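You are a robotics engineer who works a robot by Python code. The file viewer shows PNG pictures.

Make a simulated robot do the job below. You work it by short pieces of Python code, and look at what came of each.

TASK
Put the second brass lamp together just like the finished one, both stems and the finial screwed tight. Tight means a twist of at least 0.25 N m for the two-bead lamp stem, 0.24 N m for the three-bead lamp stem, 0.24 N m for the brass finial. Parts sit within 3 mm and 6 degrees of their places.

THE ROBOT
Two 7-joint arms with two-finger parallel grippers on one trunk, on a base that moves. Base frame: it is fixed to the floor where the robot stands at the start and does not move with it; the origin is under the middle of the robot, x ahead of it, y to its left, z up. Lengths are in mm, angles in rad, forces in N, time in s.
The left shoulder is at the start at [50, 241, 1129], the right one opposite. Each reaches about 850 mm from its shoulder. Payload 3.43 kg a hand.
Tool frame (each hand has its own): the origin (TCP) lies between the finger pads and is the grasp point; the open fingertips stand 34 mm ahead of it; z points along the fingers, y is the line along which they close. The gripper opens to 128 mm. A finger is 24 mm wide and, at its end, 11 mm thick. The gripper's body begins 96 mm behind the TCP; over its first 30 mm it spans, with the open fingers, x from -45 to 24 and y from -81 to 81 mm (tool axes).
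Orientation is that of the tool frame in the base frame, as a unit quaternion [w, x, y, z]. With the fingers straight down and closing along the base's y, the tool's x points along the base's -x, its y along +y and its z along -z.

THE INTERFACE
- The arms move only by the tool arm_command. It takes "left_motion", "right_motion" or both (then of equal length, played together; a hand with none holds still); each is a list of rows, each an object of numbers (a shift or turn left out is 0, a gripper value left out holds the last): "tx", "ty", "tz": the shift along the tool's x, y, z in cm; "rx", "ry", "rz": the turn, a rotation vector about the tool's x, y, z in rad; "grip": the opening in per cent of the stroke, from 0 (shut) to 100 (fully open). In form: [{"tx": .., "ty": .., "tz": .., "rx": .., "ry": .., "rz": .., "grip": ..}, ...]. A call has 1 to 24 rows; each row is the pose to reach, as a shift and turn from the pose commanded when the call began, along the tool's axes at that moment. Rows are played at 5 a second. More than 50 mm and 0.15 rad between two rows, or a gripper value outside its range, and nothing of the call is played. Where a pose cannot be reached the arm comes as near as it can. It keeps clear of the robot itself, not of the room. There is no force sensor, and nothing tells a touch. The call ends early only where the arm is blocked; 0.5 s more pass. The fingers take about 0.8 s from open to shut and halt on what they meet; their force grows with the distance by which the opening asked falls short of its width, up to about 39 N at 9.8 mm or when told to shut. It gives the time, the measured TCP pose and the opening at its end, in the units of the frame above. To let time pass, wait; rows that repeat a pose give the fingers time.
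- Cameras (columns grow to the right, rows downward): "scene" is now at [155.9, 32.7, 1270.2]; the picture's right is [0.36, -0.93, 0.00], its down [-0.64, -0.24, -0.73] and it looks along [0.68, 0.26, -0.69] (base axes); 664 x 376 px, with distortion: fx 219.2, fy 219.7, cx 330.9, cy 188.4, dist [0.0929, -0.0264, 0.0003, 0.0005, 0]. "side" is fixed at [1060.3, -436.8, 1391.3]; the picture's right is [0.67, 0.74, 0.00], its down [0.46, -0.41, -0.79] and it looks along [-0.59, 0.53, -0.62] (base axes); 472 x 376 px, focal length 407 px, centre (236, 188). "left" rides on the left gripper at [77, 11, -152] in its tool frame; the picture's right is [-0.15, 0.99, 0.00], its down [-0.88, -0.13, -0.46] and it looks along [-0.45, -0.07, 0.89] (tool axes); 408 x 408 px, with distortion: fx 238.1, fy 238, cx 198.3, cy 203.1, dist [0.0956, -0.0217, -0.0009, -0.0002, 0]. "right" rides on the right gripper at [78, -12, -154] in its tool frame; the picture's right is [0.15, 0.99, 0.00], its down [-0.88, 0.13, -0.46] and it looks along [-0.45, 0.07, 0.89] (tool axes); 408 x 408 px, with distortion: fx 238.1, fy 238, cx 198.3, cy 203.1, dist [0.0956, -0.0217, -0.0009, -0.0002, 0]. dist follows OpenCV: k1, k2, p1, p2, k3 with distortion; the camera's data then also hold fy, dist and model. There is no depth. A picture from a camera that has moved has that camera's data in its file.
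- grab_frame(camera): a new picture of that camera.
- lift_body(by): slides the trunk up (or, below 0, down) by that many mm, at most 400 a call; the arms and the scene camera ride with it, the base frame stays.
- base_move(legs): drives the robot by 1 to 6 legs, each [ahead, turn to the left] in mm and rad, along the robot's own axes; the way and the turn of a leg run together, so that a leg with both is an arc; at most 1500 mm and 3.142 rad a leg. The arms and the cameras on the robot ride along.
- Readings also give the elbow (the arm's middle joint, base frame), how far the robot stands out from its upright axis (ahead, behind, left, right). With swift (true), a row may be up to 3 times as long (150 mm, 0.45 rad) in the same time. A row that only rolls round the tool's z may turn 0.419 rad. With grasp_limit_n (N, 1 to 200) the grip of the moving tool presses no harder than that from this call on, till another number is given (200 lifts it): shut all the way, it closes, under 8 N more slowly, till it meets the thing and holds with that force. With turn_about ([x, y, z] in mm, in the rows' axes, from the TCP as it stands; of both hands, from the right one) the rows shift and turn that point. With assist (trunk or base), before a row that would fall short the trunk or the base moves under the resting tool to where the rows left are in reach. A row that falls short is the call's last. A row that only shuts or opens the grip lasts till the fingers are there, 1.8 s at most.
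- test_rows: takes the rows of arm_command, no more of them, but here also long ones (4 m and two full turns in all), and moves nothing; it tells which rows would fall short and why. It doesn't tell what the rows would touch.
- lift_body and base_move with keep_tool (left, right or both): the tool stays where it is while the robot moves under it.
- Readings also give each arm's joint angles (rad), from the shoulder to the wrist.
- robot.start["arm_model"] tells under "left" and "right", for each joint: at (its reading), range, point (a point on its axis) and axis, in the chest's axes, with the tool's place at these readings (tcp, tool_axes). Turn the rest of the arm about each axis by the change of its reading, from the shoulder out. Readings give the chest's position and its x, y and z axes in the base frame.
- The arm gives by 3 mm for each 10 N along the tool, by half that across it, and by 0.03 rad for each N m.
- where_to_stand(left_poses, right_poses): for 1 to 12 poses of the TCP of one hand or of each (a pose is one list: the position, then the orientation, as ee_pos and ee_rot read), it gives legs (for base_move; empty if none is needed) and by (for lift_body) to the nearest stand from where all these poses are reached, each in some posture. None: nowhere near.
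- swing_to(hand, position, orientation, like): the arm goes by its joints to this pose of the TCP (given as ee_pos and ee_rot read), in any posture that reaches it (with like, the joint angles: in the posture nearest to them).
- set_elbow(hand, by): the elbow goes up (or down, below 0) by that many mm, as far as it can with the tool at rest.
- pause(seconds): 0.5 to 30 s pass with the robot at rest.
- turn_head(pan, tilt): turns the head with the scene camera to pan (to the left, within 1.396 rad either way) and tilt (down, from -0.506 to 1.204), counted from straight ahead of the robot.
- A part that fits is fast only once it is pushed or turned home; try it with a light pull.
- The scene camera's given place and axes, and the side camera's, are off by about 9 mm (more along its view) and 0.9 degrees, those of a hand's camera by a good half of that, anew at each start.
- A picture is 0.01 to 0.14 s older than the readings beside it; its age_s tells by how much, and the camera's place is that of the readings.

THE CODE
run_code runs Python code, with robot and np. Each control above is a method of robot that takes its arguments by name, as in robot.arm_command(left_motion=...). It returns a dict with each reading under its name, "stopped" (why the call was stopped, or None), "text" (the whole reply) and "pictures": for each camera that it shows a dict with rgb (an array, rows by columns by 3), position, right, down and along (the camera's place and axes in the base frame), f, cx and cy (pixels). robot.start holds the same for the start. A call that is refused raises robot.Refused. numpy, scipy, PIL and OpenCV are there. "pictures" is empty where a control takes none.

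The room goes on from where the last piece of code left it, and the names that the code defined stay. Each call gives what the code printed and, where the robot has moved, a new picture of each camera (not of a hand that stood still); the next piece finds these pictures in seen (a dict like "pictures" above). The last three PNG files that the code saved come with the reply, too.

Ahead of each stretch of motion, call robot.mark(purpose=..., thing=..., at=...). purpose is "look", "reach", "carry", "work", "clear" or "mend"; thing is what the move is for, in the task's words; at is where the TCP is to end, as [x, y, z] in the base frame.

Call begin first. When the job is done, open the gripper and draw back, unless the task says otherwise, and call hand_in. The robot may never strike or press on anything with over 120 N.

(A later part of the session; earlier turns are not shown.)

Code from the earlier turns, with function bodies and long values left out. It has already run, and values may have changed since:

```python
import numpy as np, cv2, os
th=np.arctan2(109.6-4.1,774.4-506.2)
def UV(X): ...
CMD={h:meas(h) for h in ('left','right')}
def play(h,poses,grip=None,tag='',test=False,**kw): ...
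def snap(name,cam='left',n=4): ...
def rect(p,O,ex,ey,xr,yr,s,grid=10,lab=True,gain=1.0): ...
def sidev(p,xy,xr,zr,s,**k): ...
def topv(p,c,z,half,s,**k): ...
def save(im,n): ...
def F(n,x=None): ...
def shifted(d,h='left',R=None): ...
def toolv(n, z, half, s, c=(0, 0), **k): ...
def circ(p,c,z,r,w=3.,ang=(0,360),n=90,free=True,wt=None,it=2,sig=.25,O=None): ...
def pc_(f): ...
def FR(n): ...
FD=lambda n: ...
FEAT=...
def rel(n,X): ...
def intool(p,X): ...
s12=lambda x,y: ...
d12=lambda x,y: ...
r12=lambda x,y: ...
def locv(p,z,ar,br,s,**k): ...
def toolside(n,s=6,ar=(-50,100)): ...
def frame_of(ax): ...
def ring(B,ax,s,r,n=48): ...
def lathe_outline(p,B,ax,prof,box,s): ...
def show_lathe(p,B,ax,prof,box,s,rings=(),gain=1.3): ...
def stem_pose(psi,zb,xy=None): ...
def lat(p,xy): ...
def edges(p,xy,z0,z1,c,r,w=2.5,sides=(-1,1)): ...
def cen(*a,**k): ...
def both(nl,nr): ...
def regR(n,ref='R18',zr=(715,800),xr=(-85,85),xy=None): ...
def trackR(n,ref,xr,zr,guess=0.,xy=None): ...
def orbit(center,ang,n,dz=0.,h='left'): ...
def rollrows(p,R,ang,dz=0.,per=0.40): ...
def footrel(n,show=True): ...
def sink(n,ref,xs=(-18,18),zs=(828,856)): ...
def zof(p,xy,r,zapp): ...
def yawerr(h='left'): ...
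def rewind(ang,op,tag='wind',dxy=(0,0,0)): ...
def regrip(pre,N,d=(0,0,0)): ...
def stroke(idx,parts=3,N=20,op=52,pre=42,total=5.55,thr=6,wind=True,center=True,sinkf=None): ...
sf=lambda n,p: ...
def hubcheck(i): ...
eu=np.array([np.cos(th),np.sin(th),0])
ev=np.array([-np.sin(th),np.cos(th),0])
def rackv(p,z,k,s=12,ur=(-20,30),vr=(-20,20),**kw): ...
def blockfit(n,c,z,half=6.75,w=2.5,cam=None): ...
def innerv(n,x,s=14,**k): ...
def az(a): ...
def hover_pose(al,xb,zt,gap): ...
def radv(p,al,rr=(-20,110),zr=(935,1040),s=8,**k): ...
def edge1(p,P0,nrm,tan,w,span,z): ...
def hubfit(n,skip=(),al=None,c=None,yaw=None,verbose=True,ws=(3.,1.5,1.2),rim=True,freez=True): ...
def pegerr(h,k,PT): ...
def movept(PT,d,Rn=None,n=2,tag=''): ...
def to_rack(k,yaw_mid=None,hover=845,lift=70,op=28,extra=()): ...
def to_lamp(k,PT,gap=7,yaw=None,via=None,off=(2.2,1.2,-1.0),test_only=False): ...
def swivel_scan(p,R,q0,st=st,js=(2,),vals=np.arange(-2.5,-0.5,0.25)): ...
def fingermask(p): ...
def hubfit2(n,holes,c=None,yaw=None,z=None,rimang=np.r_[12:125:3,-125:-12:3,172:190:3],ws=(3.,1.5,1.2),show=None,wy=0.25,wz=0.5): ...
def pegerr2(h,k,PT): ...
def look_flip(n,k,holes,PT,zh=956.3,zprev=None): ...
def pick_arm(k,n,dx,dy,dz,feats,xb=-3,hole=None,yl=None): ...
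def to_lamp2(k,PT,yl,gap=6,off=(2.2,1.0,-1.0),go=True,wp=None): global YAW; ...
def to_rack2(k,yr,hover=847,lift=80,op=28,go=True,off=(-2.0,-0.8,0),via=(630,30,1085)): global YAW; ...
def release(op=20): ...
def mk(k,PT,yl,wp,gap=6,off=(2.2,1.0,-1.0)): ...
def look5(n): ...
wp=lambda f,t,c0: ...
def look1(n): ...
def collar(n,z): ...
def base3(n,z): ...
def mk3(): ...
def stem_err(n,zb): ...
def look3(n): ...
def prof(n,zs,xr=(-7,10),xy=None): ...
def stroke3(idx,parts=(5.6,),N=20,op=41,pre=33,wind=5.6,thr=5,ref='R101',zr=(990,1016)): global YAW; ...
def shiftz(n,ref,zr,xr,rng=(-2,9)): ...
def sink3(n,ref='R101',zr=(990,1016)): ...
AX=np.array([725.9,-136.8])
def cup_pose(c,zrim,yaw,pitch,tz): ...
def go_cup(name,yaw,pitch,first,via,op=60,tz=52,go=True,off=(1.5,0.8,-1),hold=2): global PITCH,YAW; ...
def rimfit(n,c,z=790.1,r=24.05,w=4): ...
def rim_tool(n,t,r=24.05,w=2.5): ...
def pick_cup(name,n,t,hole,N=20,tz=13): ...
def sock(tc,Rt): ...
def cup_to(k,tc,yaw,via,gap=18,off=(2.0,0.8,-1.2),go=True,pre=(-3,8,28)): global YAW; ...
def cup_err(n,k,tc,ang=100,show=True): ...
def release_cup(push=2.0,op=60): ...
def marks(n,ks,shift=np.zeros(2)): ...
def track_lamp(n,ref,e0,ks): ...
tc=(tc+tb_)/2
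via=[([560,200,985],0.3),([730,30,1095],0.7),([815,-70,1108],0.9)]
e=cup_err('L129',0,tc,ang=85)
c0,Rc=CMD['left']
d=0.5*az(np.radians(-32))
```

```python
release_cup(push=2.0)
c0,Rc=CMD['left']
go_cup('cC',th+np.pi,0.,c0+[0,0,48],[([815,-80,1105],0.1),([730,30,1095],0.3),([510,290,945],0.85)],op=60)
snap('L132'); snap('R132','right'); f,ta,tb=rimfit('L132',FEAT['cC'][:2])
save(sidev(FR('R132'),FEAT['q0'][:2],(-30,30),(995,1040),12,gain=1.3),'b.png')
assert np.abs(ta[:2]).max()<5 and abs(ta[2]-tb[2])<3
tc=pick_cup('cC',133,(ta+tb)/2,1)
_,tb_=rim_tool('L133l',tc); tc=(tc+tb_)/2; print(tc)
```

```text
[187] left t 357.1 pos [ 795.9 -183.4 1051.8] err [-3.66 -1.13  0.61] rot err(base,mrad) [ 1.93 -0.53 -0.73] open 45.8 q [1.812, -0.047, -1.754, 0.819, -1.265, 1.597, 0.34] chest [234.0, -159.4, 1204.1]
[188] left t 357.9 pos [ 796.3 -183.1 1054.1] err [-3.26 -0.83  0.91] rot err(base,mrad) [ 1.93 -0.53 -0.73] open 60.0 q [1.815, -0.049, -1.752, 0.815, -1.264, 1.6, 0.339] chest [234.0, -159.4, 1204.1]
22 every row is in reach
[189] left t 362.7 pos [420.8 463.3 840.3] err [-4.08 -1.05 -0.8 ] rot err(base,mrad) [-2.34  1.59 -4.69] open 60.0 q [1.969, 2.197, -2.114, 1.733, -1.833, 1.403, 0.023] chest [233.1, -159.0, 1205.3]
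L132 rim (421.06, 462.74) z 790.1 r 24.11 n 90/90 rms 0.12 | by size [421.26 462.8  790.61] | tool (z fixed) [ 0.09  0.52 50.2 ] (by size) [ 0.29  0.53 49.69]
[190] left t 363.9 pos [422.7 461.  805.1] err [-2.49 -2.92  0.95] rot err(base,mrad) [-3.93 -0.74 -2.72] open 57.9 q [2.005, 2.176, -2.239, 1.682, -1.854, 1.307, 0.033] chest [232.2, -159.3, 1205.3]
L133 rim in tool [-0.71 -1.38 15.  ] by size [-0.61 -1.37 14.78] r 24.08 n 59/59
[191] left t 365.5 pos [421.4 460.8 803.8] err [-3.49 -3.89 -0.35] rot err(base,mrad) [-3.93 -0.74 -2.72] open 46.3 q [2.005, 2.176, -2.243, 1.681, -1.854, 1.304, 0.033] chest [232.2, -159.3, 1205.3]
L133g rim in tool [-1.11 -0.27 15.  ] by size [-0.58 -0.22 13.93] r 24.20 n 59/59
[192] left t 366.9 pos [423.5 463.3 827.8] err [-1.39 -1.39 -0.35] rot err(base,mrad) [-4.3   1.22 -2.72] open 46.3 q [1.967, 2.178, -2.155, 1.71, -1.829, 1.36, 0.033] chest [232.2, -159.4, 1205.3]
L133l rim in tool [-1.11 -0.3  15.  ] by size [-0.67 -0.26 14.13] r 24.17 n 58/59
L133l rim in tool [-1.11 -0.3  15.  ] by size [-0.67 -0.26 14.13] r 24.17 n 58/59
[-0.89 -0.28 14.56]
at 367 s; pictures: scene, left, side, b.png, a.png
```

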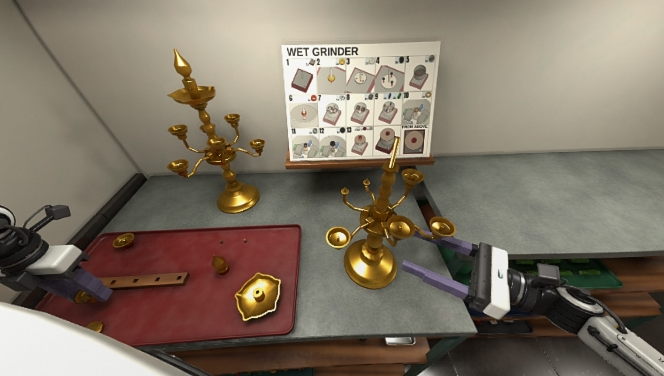

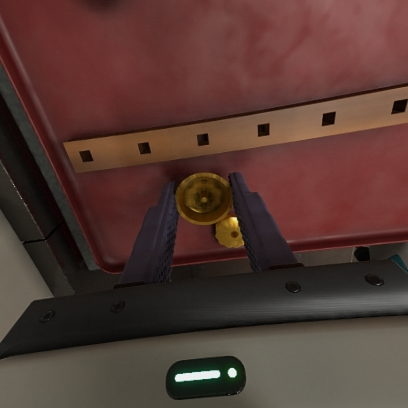

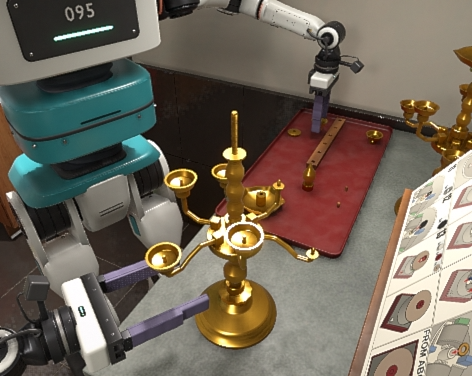

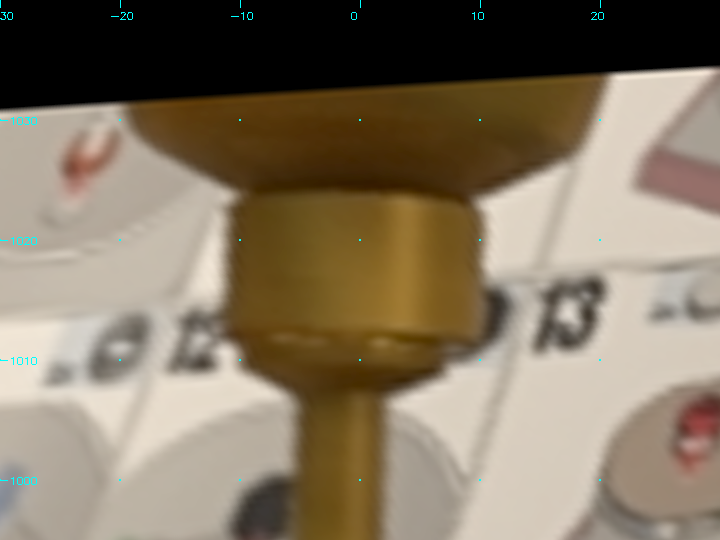

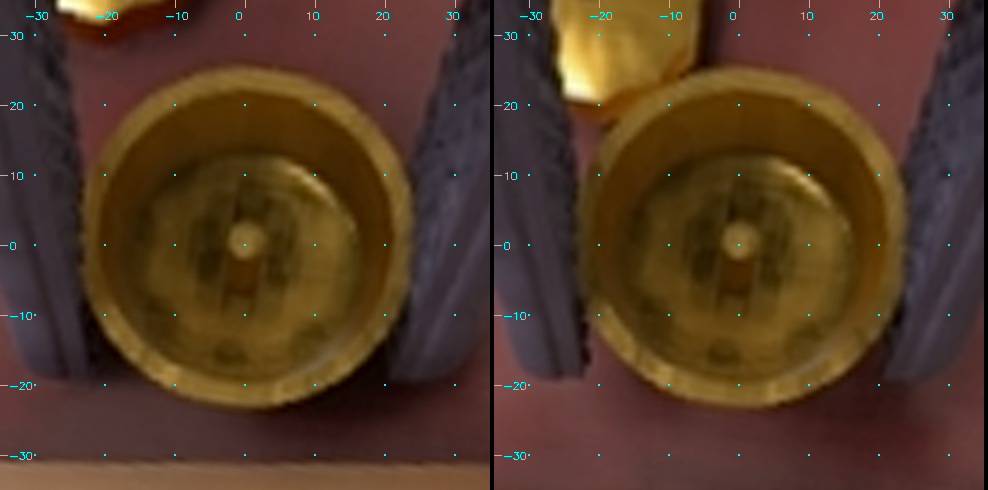

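```python
via=[([540,280,960],0.3),([720,80,1050],0.8)]
ps=cup_to(1,tc,4.2,via,gap=30,pre=(-10,18,18),go=False)
print('max cam u',max(UV(p_+R_@[112,0,-160])[0] for p_,R_ in ps),'min d to pin2',min(np.linalg.norm(p_[:2]-FEAT['q2'][:2]) for p_,_ in ps))
cup_to(1,tc,4.2,via,gap=30,pre=(-10,18,18))
snap('L134'); snap('R134','right'); rim_tool('L134',tc); e=cup_err('L134',1,tc,ang=85)
m0=marks('L134',[(0,'cup'),(2,'plate')])
save(sidev(FR('R134'),FEAT['q1'][:2],(-40,40),(940,1030),8,gain=1.3),'a.png')
```

```text
21 every row is in reach
max cam u 835.7219363159996 min d to pin2 70.2964417811678
21 every row is in reach
[193] left t 371.1 pos [ 833.2  -82.9 1041.8] err [-3.42 -1.86  0.14] rot err(base,mrad) [-2.74  0.72 -3.99] open 46.3 q [1.829, 0.157, -1.866, 0.873, -1.211, 1.545, 1.763] chest [234.4, -159.9, 1205.4]
L134 rim in tool [-0.84 -0.28 14.56] by size [-0.69 -0.26 14.28] r 24.09 n 50/59
L134 plate (834.17, -83.58) z 958.6 r 8.65 n 40/42 rms 0.29 socket - pin top [-1.65  0.   28.94]
L134 0 cup (799.54, -185.11) z 1036.5 r 23.88 n 43/90 rms 0.36 by size [ 798.93 -186.37 1035.3 ]
L134 2 plate (730.91, -51.29) z 1007.8 r 9.05 n 81/90 rms 0.19 by size [ 737.6   -49.51 1016.37]
at 371 s; pictures: scene, left, side, b.png, a.png
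```

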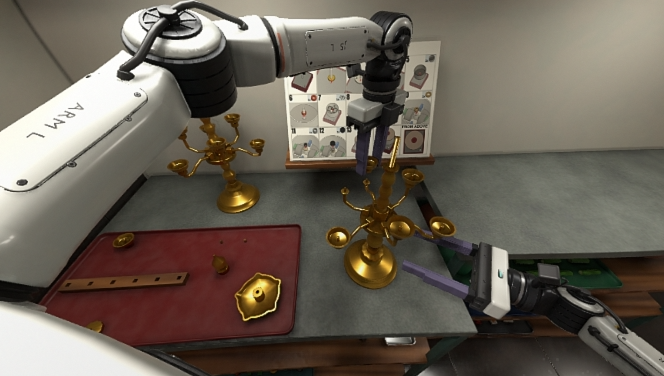

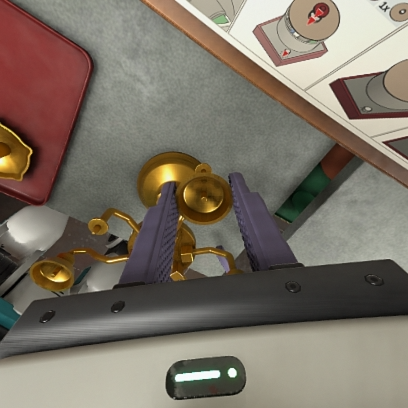

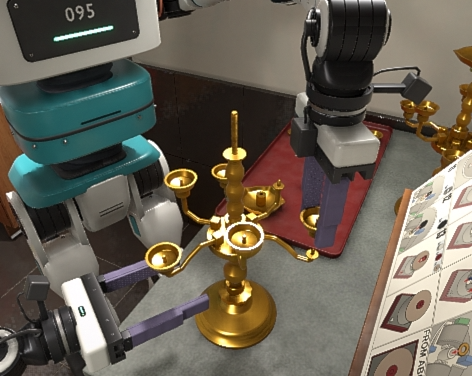

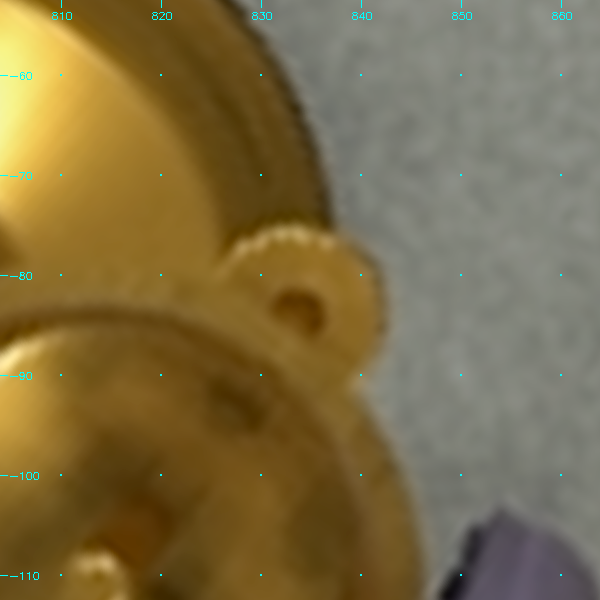

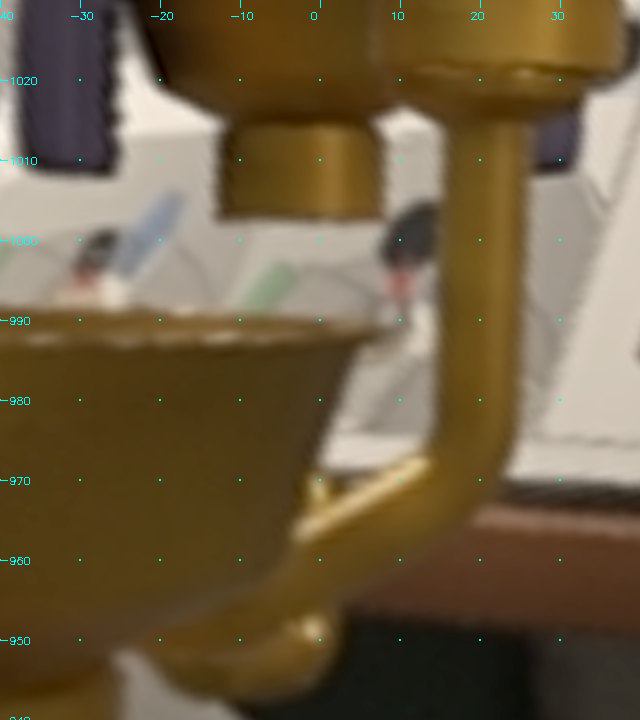

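```python
c0,Rc=CMD['left']; d=np.array([0.9,-0.3,0])
play('left',[(c0+d+[0,0,z],Rc) for z in (-10,-20,-26.3)],tag='to pin tip')
snap('L135'); snap('R135','right')
track_lamp('L135','L134',e,[(2,'plate')])
for n in ('L134','L135'):
    p=F(n); f=circ(p,AX,765,74.44,4,ang=[(0,130)],free=False,wt=(0,0,-1)); print(n,'foot',pc_(f),f['c']-p['tcp'][:2])
save(sidev(FR('R135'),FEAT['q1'][:2],(-40,40),(940,1030),8,gain=1.3),'a.png')
```

```text
[194] left t 372.2 pos [ 834.6  -83.  1015.5] err [-2.92 -1.66  0.14] rot err(base,mrad) [-2.74  0.72 -3.99] open 46.3 q [1.785, 0.155, -1.878, 0.876, -1.229, 1.503, 1.765] chest [234.3, -159.9, 1205.4]
L134 2 plate (730.91, -51.29) z 1007.8 r 9.05 n 81/90 rms 0.19 by size [ 737.6   -49.51 1016.37]
L135 2 plate (729.37, -51.46) z 1007.8 r 9.16 n 84/90 rms 0.19 by size [ 738.01  -49.2  1017.17]
2 hand moved [  2.94   0.07 -26.3 ] -> err [1.29 0.07 2.64]
L134 foot (727.97, -135.28) z 765.0 r 74.44 n 29/32 rms 0.28 [-105.23  -52.38]
L135 foot (726.84, -135.47) z 765.0 r 74.44 n 32/32 rms 0.26 [-107.76  -52.47]
at 372 s; pictures: scene, left, side, a.png
```

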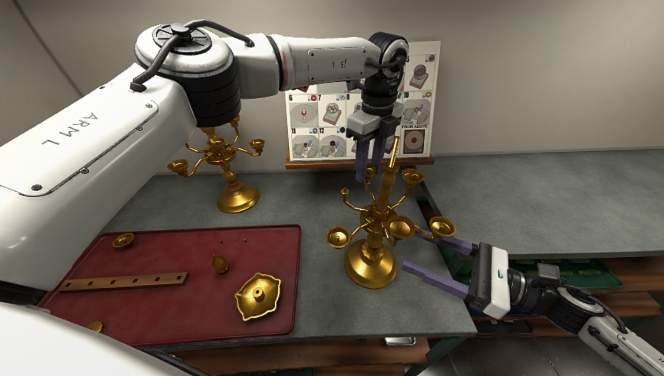

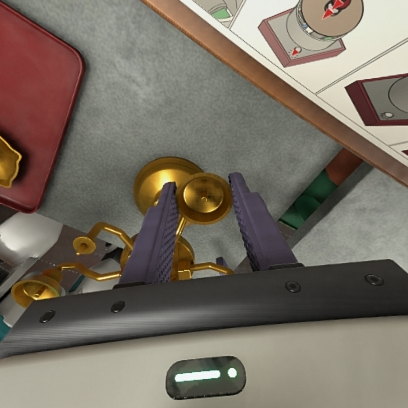

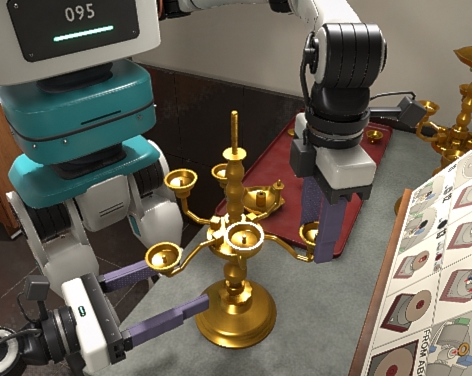

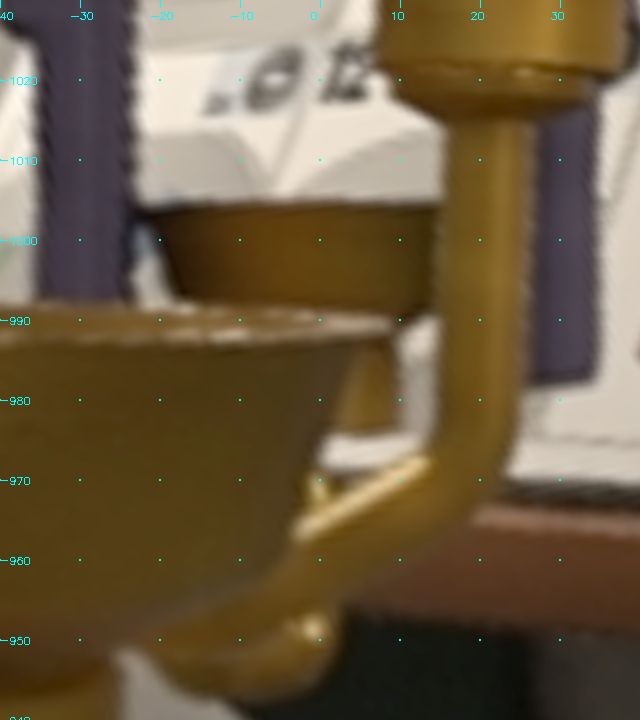

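```python
c0,Rc=CMD['left']; d=np.array([-0.2,-0.1,0])
play('left',[(c0+d+[0,0,z],Rc) for z in (-2.5,-6,-10,-13)],tag='onto pin')
snap('L136'); snap('R136','right'); snap('D136','side'); rim_tool('L136',tc)
save([sidev(FR('R136'),FEAT['q1'][:2],(-40,40),(940,1030),8,gain=1.3),sidev(FD('D136'),FEAT['q1'][:2],(-40,40),(940,1030),8)],'a.png')
save([toolv('L135',tc[2],35,7,gain=1.2),toolv('L136',tc[2],35,7,gain=1.2)],'b.png')
```

```text
[195] left t 373.2 pos [ 834.3  -83.7 1003.6] err [-3.02 -2.26  1.24] rot err(base,mrad) [-2.74  0.72 -3.99] open 46.3 q [1.77, 0.159, -1.883, 0.887, -1.237, 1.482, 1.772] chest [234.3, -159.9, 1205.4]
L136 rim in tool [-0.84 -0.33 14.56] by size [-0.57 -0.31 14.02] r 24.12 n 54/59
at 373 s; pictures: scene, left, side, a.png, b.png
```

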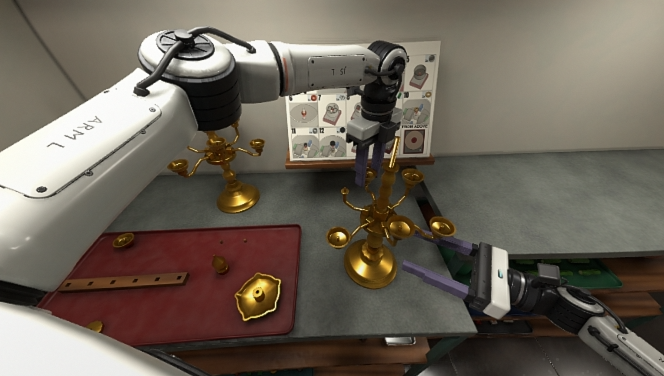

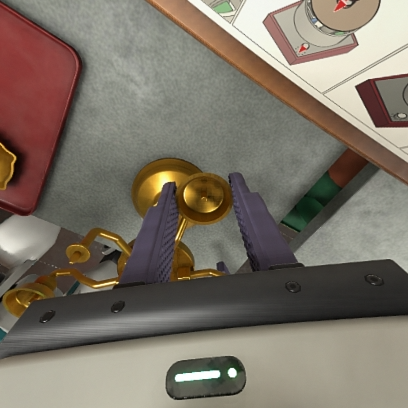

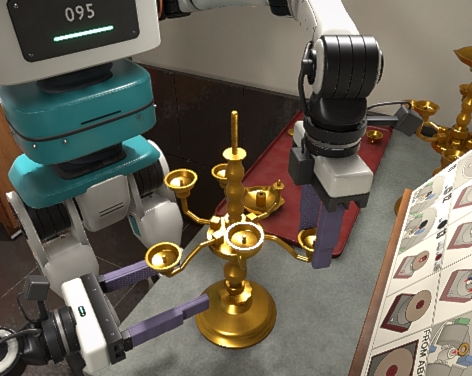

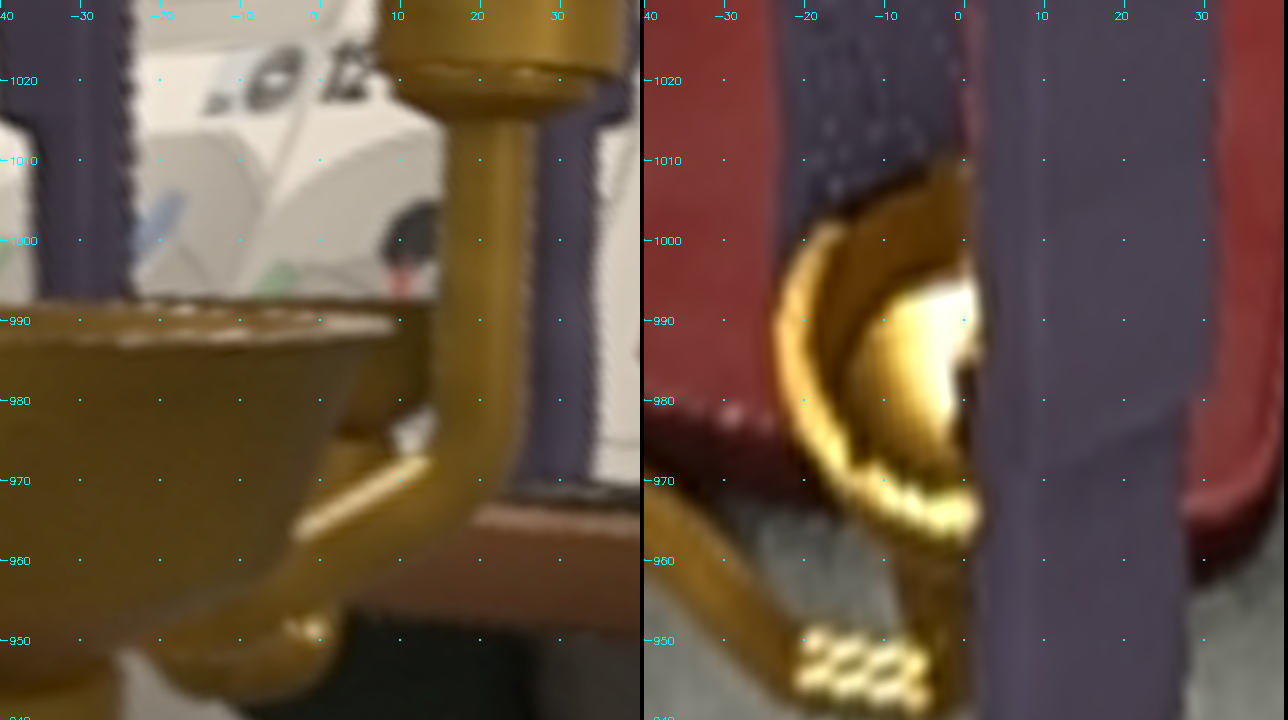

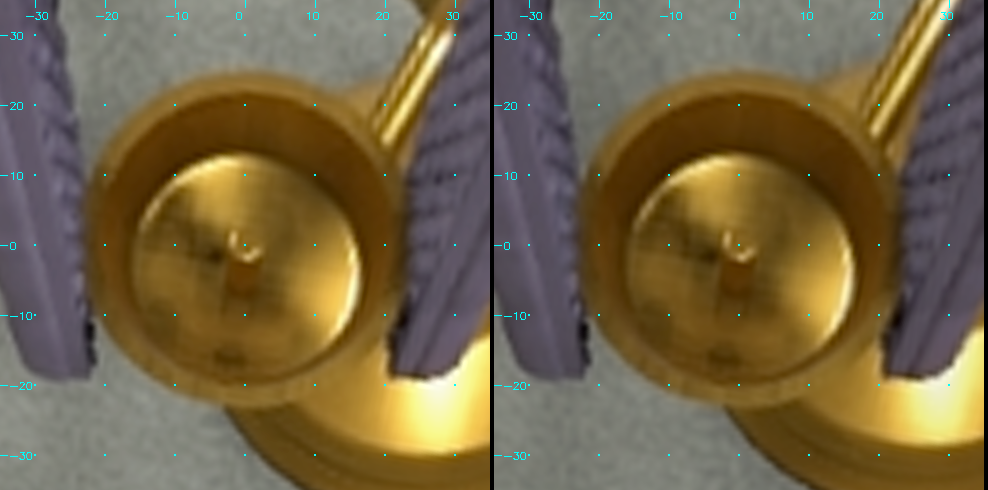

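```python
release_cup(push=3.0)
c0,Rc=CMD['left']
go_cup('cF',4.65,0.,c0+[0,0,52],[([715,80,1055],0.3),([555,310,960],0.8)],op=60,off=(2.5,1.0,0))
snap('L137'); snap('R137','right'); snap('D137','side'); f,ta,tb=rimfit('L137',FEAT['cF'][:2])
save([sidev(FR('R137'),FEAT['q1'][:2],(-40,40),(940,1030),8,gain=1.3),sidev(FD('D137'),FEAT['q1'][:2],(-40,40),(940,1030),8)],'b.png')
assert np.abs(ta[:2]).max()<5 and abs(ta[2]-tb[2])<3
tc=pick_cup('cF',138,(ta+tb)/2,2)
_,tb_=rim_tool('L138l',tc); tc=(tc+tb_)/2; print(tc)
```

```text
[196] left t 373.9 pos [ 835.   -82.8 1000.3] err [-2.32 -1.36  0.94] rot err(base,mrad) [-2.74  0.72 -3.99] open 46.3 q [1.765, 0.161, -1.885, 0.888, -1.239, 1.475, 1.773] chest [234.1, -160.0, 1205.5]
[197] left t 374.7 pos [ 834.7  -84.4 1001.2] err [-2.62 -2.96 -1.16] rot err(base,mrad) [-2.74  0.72 -3.99] open 59.9 q [1.768, 0.162, -1.883, 0.895, -1.239, 1.477, 1.777] chest [234.3, -159.9, 1205.4]
21 every row is in reach
[198] left t 379.3 pos [561.1 555.8 843.5] err [-1.2   0.18  1.4 ] rot err(base,mrad) [-1.37  1.46 -1.28] open 59.9 q [1.871, 1.496, -2.409, 0.955, -1.22, 1.154, 0.916] chest [234.0, -159.7, 1198.2]
L137 rim (558.99, 552.28) z 790.1 r 24.20 n 90/90 rms 0.12 | by size [559.08 552.84 791.43] | tool (z fixed) [-3.62 -1.85 53.4 ] (by size) [-3.06 -1.79 52.08]
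[199] left t 380.5 pos [561.1 553.9 810.1] err [0.08 0.54 7.74] rot err(base,mrad) [  0.66 -24.08  -1.28] open 57.1 q [1.738, 1.447, -2.443, 0.922, -1.061, 1.026, 0.862] chest [232.4, -162.0, 1192.2]
L138 rim in tool [-0.53 -3.11 19.93] by size [-0.25 -3.07 19.36] r 24.13 n 59/59
Traceback (most recent call last):
  File "code184", line 7, in <module>
    tc=pick_cup('cF',138,(ta+tb)/2,2)
  File "code156", line 12, in pick_cup
    assert abs(a[0])<2.6 and abs(a[1])<2.6
           ^^^^^^^^^^^^^^^^^^^^^^^^^^^^^^^
AssertionError
at 381 s; pictures: scene, left, side, b.png
```

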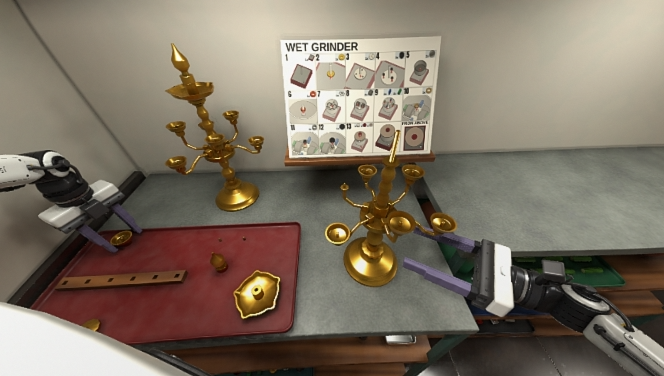

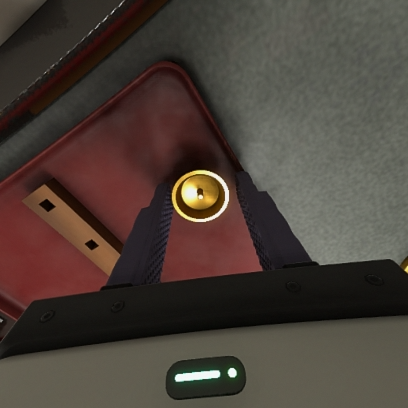

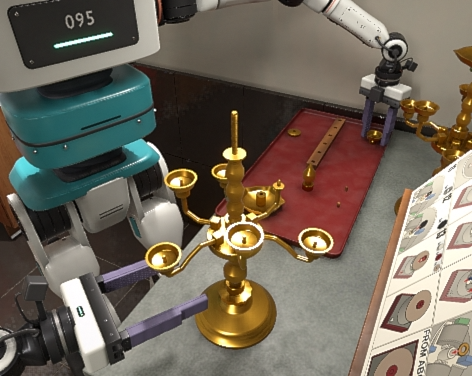

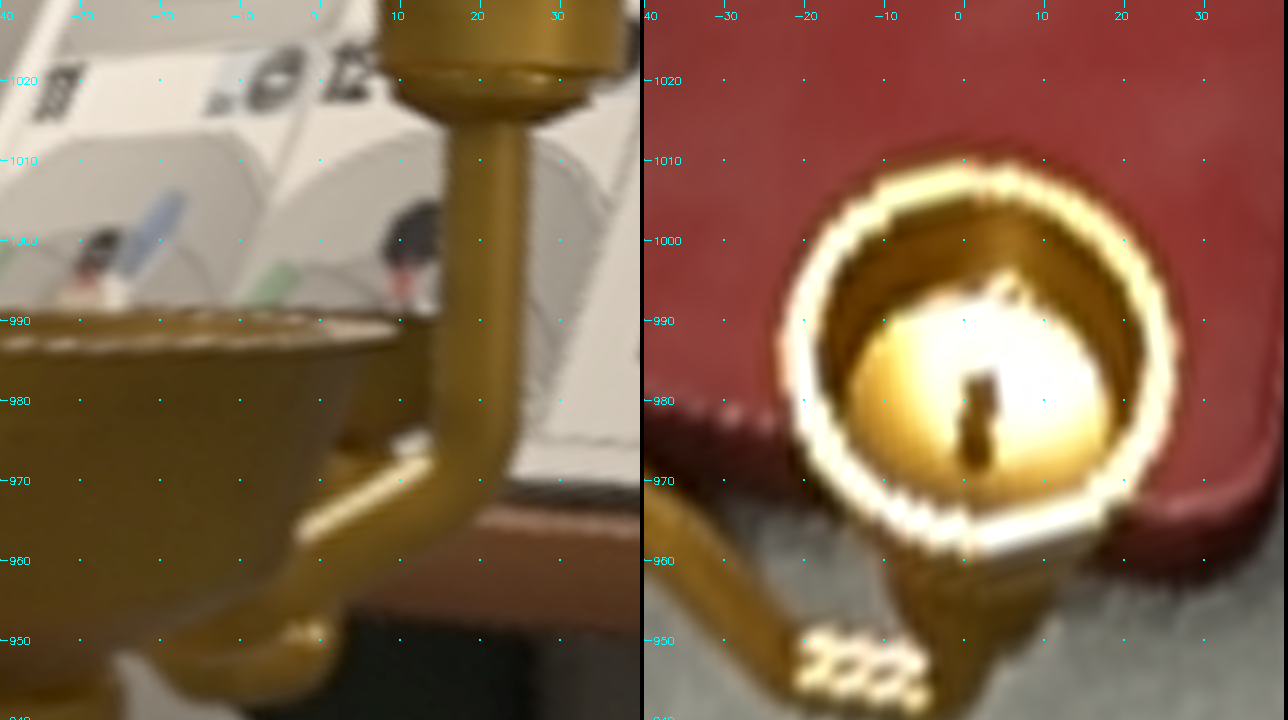

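```python
robot.mark(purpose='mend',thing='lamp cup',at=[*FEAT['cF'][:2],813])
c0,Rc=CMD['left']
play('left',[(c0+[0,0,7],Rc),(c0+[0,0,11.5],Rc)],tag='unload')
snap('L139'); p=F('L139'); f,ta,tb=rimfit('L139',FEAT['cF'][:2]); a,b=rim_tool('L139',ta)
save([toolv('L139',a[2],50,6,gain=1.2)],'a.png')
save([rect(F(n),[0,0,770.],eu,ev,(640,800),(280,440),3.5,grid=20) for n in ('L72','L137','L139')],'b.png')
```

```text
[200] left t 381.5 pos [558.8 552.4 812.8] err [-2.22 -0.96 -1.06] rot err(base,mrad) [-2.92 -2.74 -1.28] open 55.9 q [1.768, 1.457, -2.438, 0.934, -1.107, 1.061, 0.883] chest [231.5, -159.2, 1193.2]
L139 rim (557.96, 552.43) z 790.1 r 24.06 n 90/90 rms 0.11 | by size [557.97 552.46 790.16] | tool (z fixed) [ 0.02 -0.92 22.7 ] (by size) [ 0.05 -0.92 22.63]
L139 rim in tool [ 0.02 -0.94 22.7 ] by size [ 0.07 -0.94 22.6 ] r 24.06 n 59/59
at 382 s; pictures: scene, left, side, a.png, b.png
```

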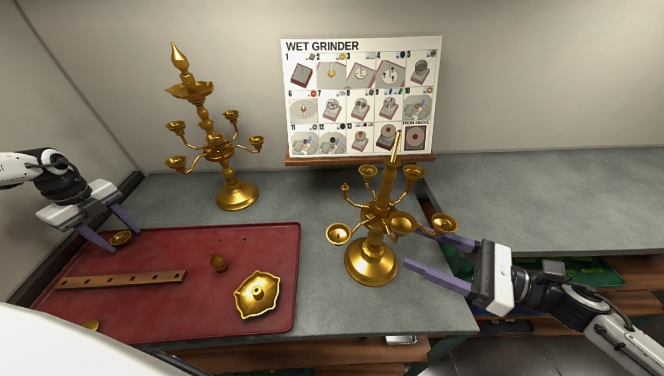

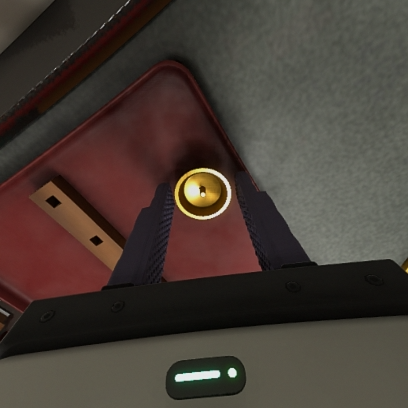

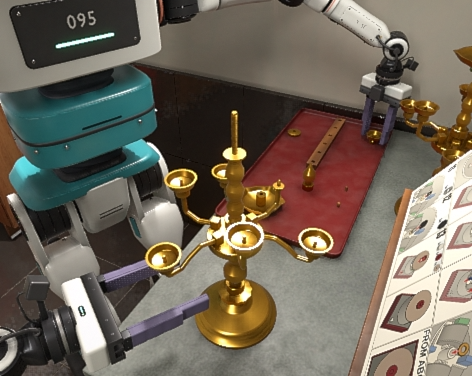

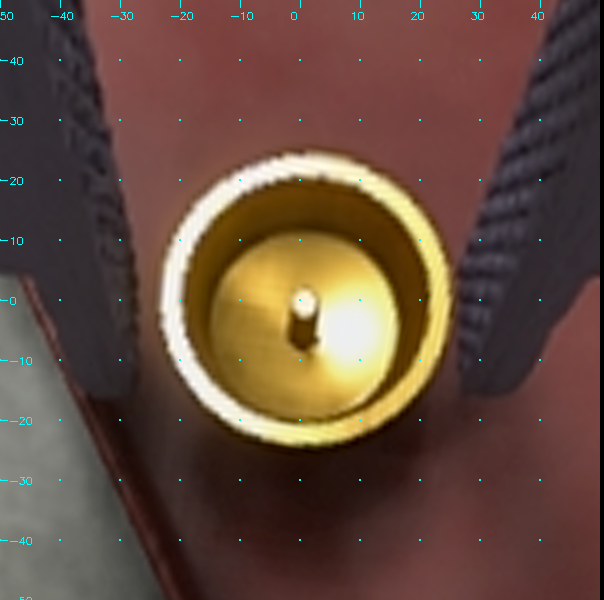

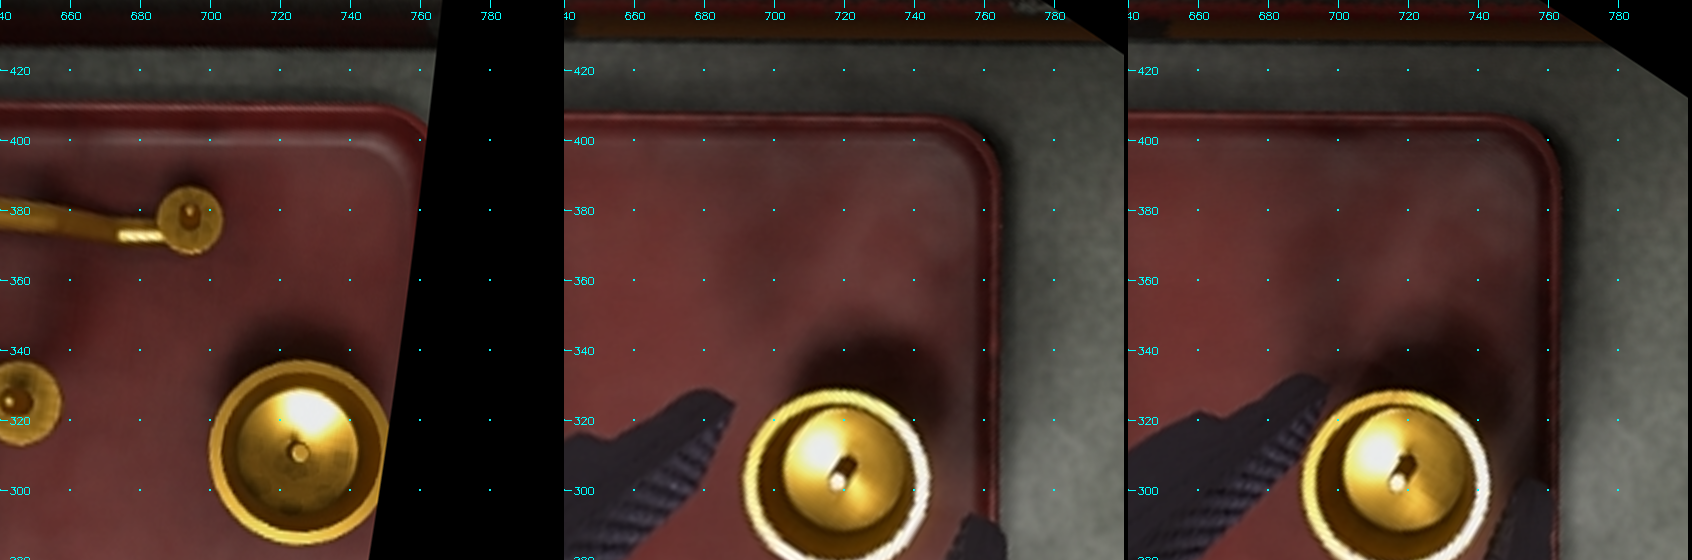

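```python
robot.mark(purpose='reach',thing='lamp cup',at=[*FEAT['cF'][:2],813])
c0,Rc=CMD['left']; tg=shifted(Rc@np.array([0,-0.4,0]))
play('left',[tg,tg,tg],grip=[51,0,0],tag='grip cF',grasp_limit_n=20)
snap('L139g'); a,b=rim_tool('L139g',a)
robot.mark(purpose='carry',thing='lamp cup',at=list(np.array(FEAT['q2'][:3])+[0,0,51]))
c0,Rc=CMD['left']
play('left',[(c0+[0,0,z],Rc) for z in (2,6,11,17,24)],tag='lift cF')
snap('L139l'); a2,b2=rim_tool('L139l',a); tc=(a2+b2)/2
save([toolv('L139g',a[2],35,7,gain=1.2),toolv('L139l',a[2],35,7,gain=1.2)],'c.png')
assert np.linalg.norm(a2-a)<0.6
cup_to(2,tc,4.65,[([550,310,965],0.3),([690,60,1105],0.8)],gap=30,pre=(-6,18,16))
snap('L140'); snap('R140','right'); rim_tool('L140',tc); e=cup_err('L140',2,tc,ang=85)
m0=marks('L140',[(1,'cup'),(3,'cup')])
```

```text
[201] left t 383.0 pos [557.7 553.2 813.6] err [-2.92 -0.18 -0.26] rot err(base,mrad) [-2.92 -2.74 -1.28] open 45.9 q [1.772, 1.463, -2.436, 0.939, -1.114, 1.063, 0.887] chest [231.5, -159.2, 1193.2]
L139g rim in tool [ 0.49 -0.13 22.7 ] by size [ 0.45 -0.14 22.78] r 24.04 n 59/59
[202] left t 384.5 pos [558.6 552.6 837. ] err [-2.02 -0.78 -0.86] rot err(base,mrad) [-2.92 -2.74 -1.28] open 45.9 q [1.859, 1.518, -2.361, 0.981, -1.255, 1.166, 0.932] chest [232.9, -158.3, 1190.4]
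L139l rim in tool [ 0.46 -0.13 22.7 ] by size [ 0.43 -0.14 22.76] r 24.04 n 59/59
21 every row is in reach
[203] left t 388.9 pos [ 731.2  -52.9 1101.2] err [-2.32 -1.75  2.17] rot err(base,mrad) [ 0.    0.   -2.65] open 45.9 q [2.007, 0.459, -1.745, 1.454, -1.187, 1.642, 2.517] chest [234.3, -160.2, 1189.8]
L140 rim in tool [ 0.35 -0.2  22.73] by size [-0.2  -0.25 23.91] r 23.90 n 49/59
L140 plate (730.66, -51.47) z 1007.8 r 8.65 n 29/42 rms 0.27 socket - pin top [ 0.42 -0.98 30.97]
L140 1 cup (834.98, -84.72) z 987.3 r 24.03 n 84/90 rms 0.21 by size [835.07 -84.84 987.03]
L140 3 cup (623.42, -70.11) z 987.3 r 24.06 n 79/90 rms 0.24 by size [623.49 -70.06 987.45]
at 389 s; pictures: scene, left, side, c.png, b.png
```

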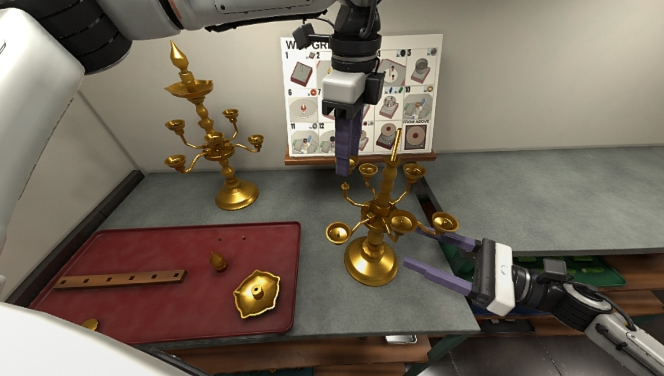

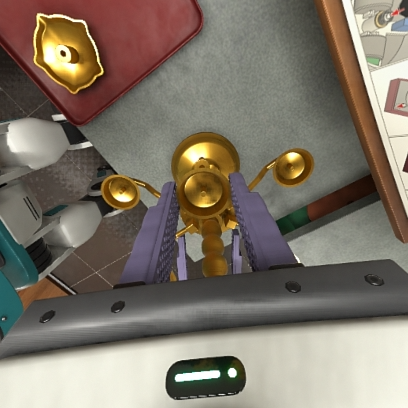

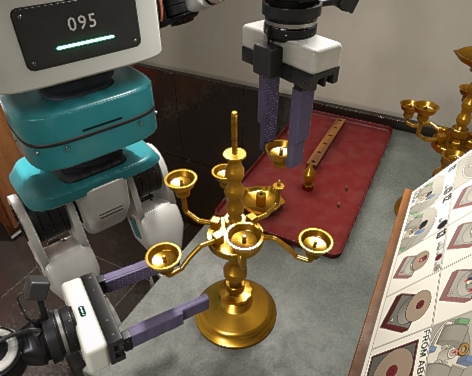

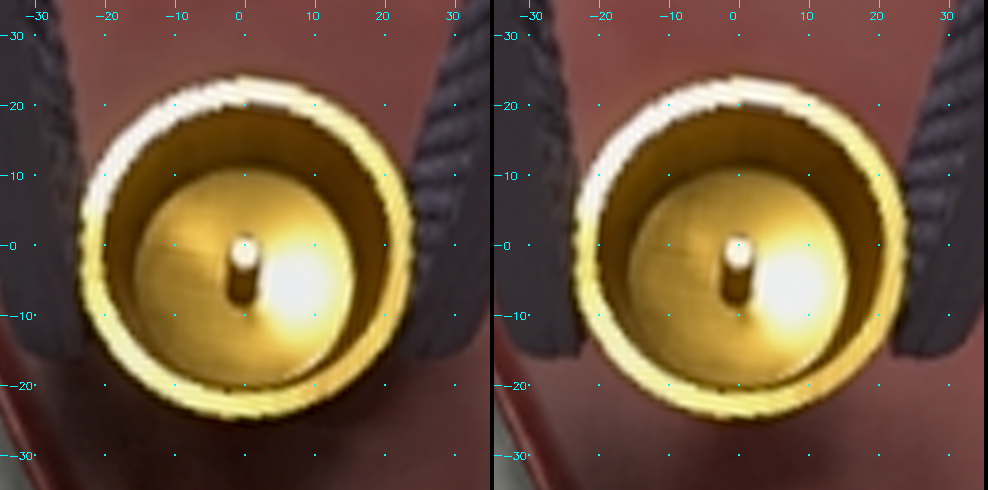

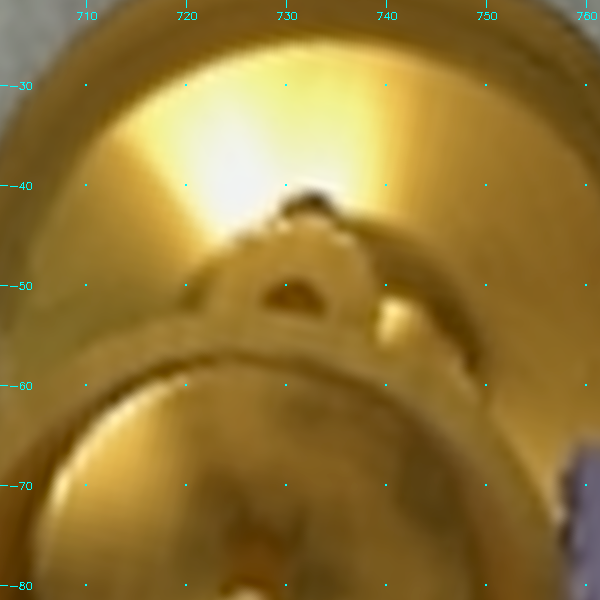

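```python
c0,Rc=CMD['left']; d=np.array([-0.1,0.3,0])
play('left',[(c0+d+[0,0,z],Rc) for z in (-10,-21,-28)],tag='to pin tip')
snap('L141'); snap('R141','right')
track_lamp('L141','L140',e,[(1,'cup'),(3,'cup')])
for n in ('L140','L141'):
    p=F(n); f=circ(p,AX,765,74.44,4,ang=[(30,150)],free=False,wt=(0,0,-1)); print(n,'foot',pc_(f),f['c']-p['tcp'][:2])
save(sidev(FR('R141'),FEAT['q2'][:2],(-40,40),(980,1050),10,gain=1.3),'a.png')
```

```text
[204] left t 389.9 pos [ 731.7  -51.  1071. ] err [-1.72 -0.15 -0.03] rot err(base,mrad) [ 0.    0.   -2.65] open 45.9 q [1.963, 0.476, -1.766, 1.501, -1.223, 1.587, 2.534] chest [234.3, -160.2, 1189.8]
L140 1 cup (834.98, -84.72) z 987.3 r 24.03 n 84/90 rms 0.21 by size [835.07 -84.84 987.03]
L140 3 cup (623.42, -70.11) z 987.3 r 24.06 n 79/90 rms 0.24 by size [623.49 -70.06 987.45]
L141 1 cup (834.22, -81.87) z 987.3 r 23.30 n 41/90 rms 0.30 by size [837.1  -85.64 979.41]
L141 3 cup (624.56, -69.15) z 987.3 r 24.09 n 75/90 rms 0.23 by size [624.78 -68.96 987.74]
1 hand moved [  1.26  -0.95 -30.2 ] -> err [ 1.68 -1.93  0.77]
3 hand moved [ -0.63   0.93 -30.2 ] -> err [-0.21 -0.04  0.77]
L140 foot (725.24, -135.51) z 765.0 r 74.44 n 30/30 rms 0.28 [ -5.96 -82.61]
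L141 foot (726.03, -134.63) z 765.0 r 74.44 n 30/30 rms 0.19 [ -5.67 -83.63]
at 390 s; pictures: scene, left, side, a.png
```

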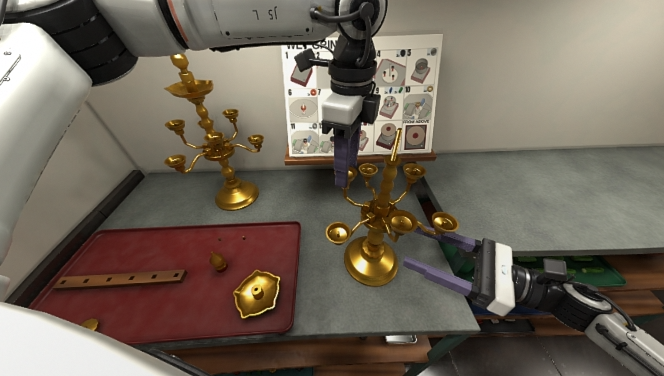

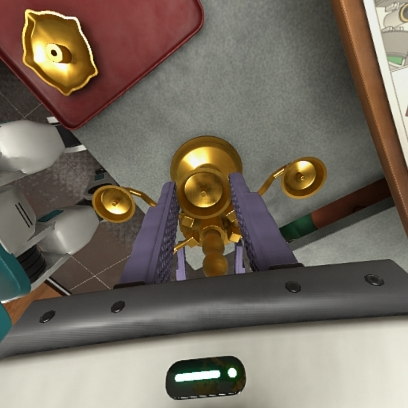

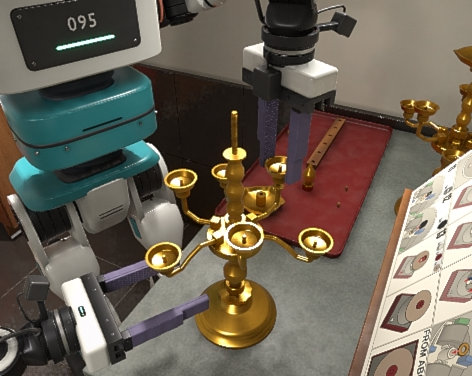

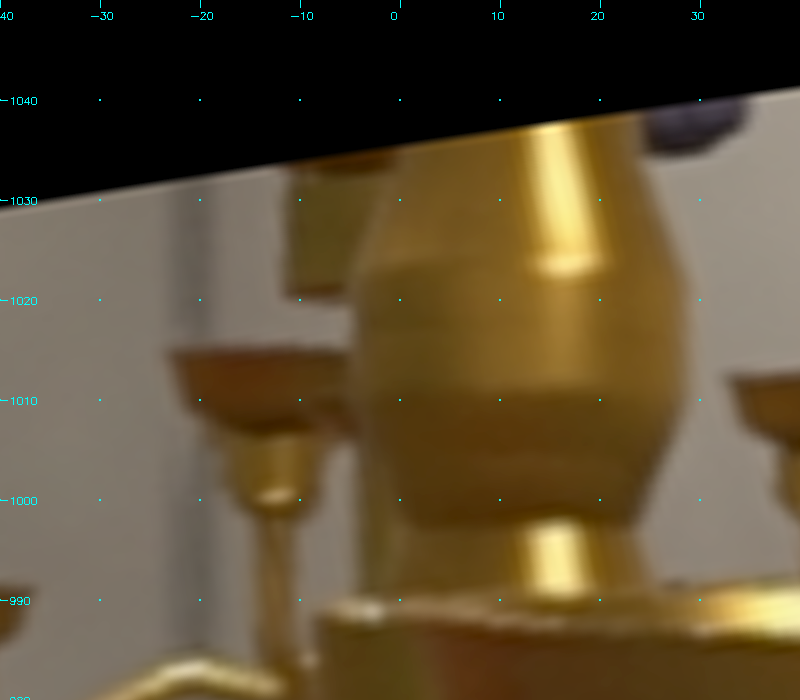

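```python
c0,Rc=CMD['left']
play('left',[(c0+[0,0,z],Rc) for z in (-3,-6.5,-9.5)],tag='onto pin')
snap('L142'); snap('R142','right'); rim_tool('L142',tc)
save(sidev(FR('R142'),FEAT['q2'][:2],(-40,40),(980,1050),10,gain=1.3),'a.png')
sd=np.array(FEAT['sd'][:2])
save([topv(F(n),sd,773.7,45,6) for n in ('L86','L87g')],'b.png')
save([sidev(F('L73'),sd,(-35,35),(750,800),8),sidev(F('L79'),sd,(-35,35),(750,800),8)],'c.png')
```

```text
[205] left t 390.8 pos [ 730.9  -51.8 1063.5] err [-2.52 -0.95  1.97] rot err(base,mrad) [ 0.    0.   -2.65] open 45.9 q [1.951, 0.48, -1.773, 1.513, -1.234, 1.571, 2.539] chest [234.3, -160.2, 1189.8]
L142 rim in tool [ 0.35 -0.22 22.73] by size [-0.13 -0.26 23.74] r 23.92 n 50/59
at 391 s; pictures: scene, left, side, a.png, b.png, c.png
```

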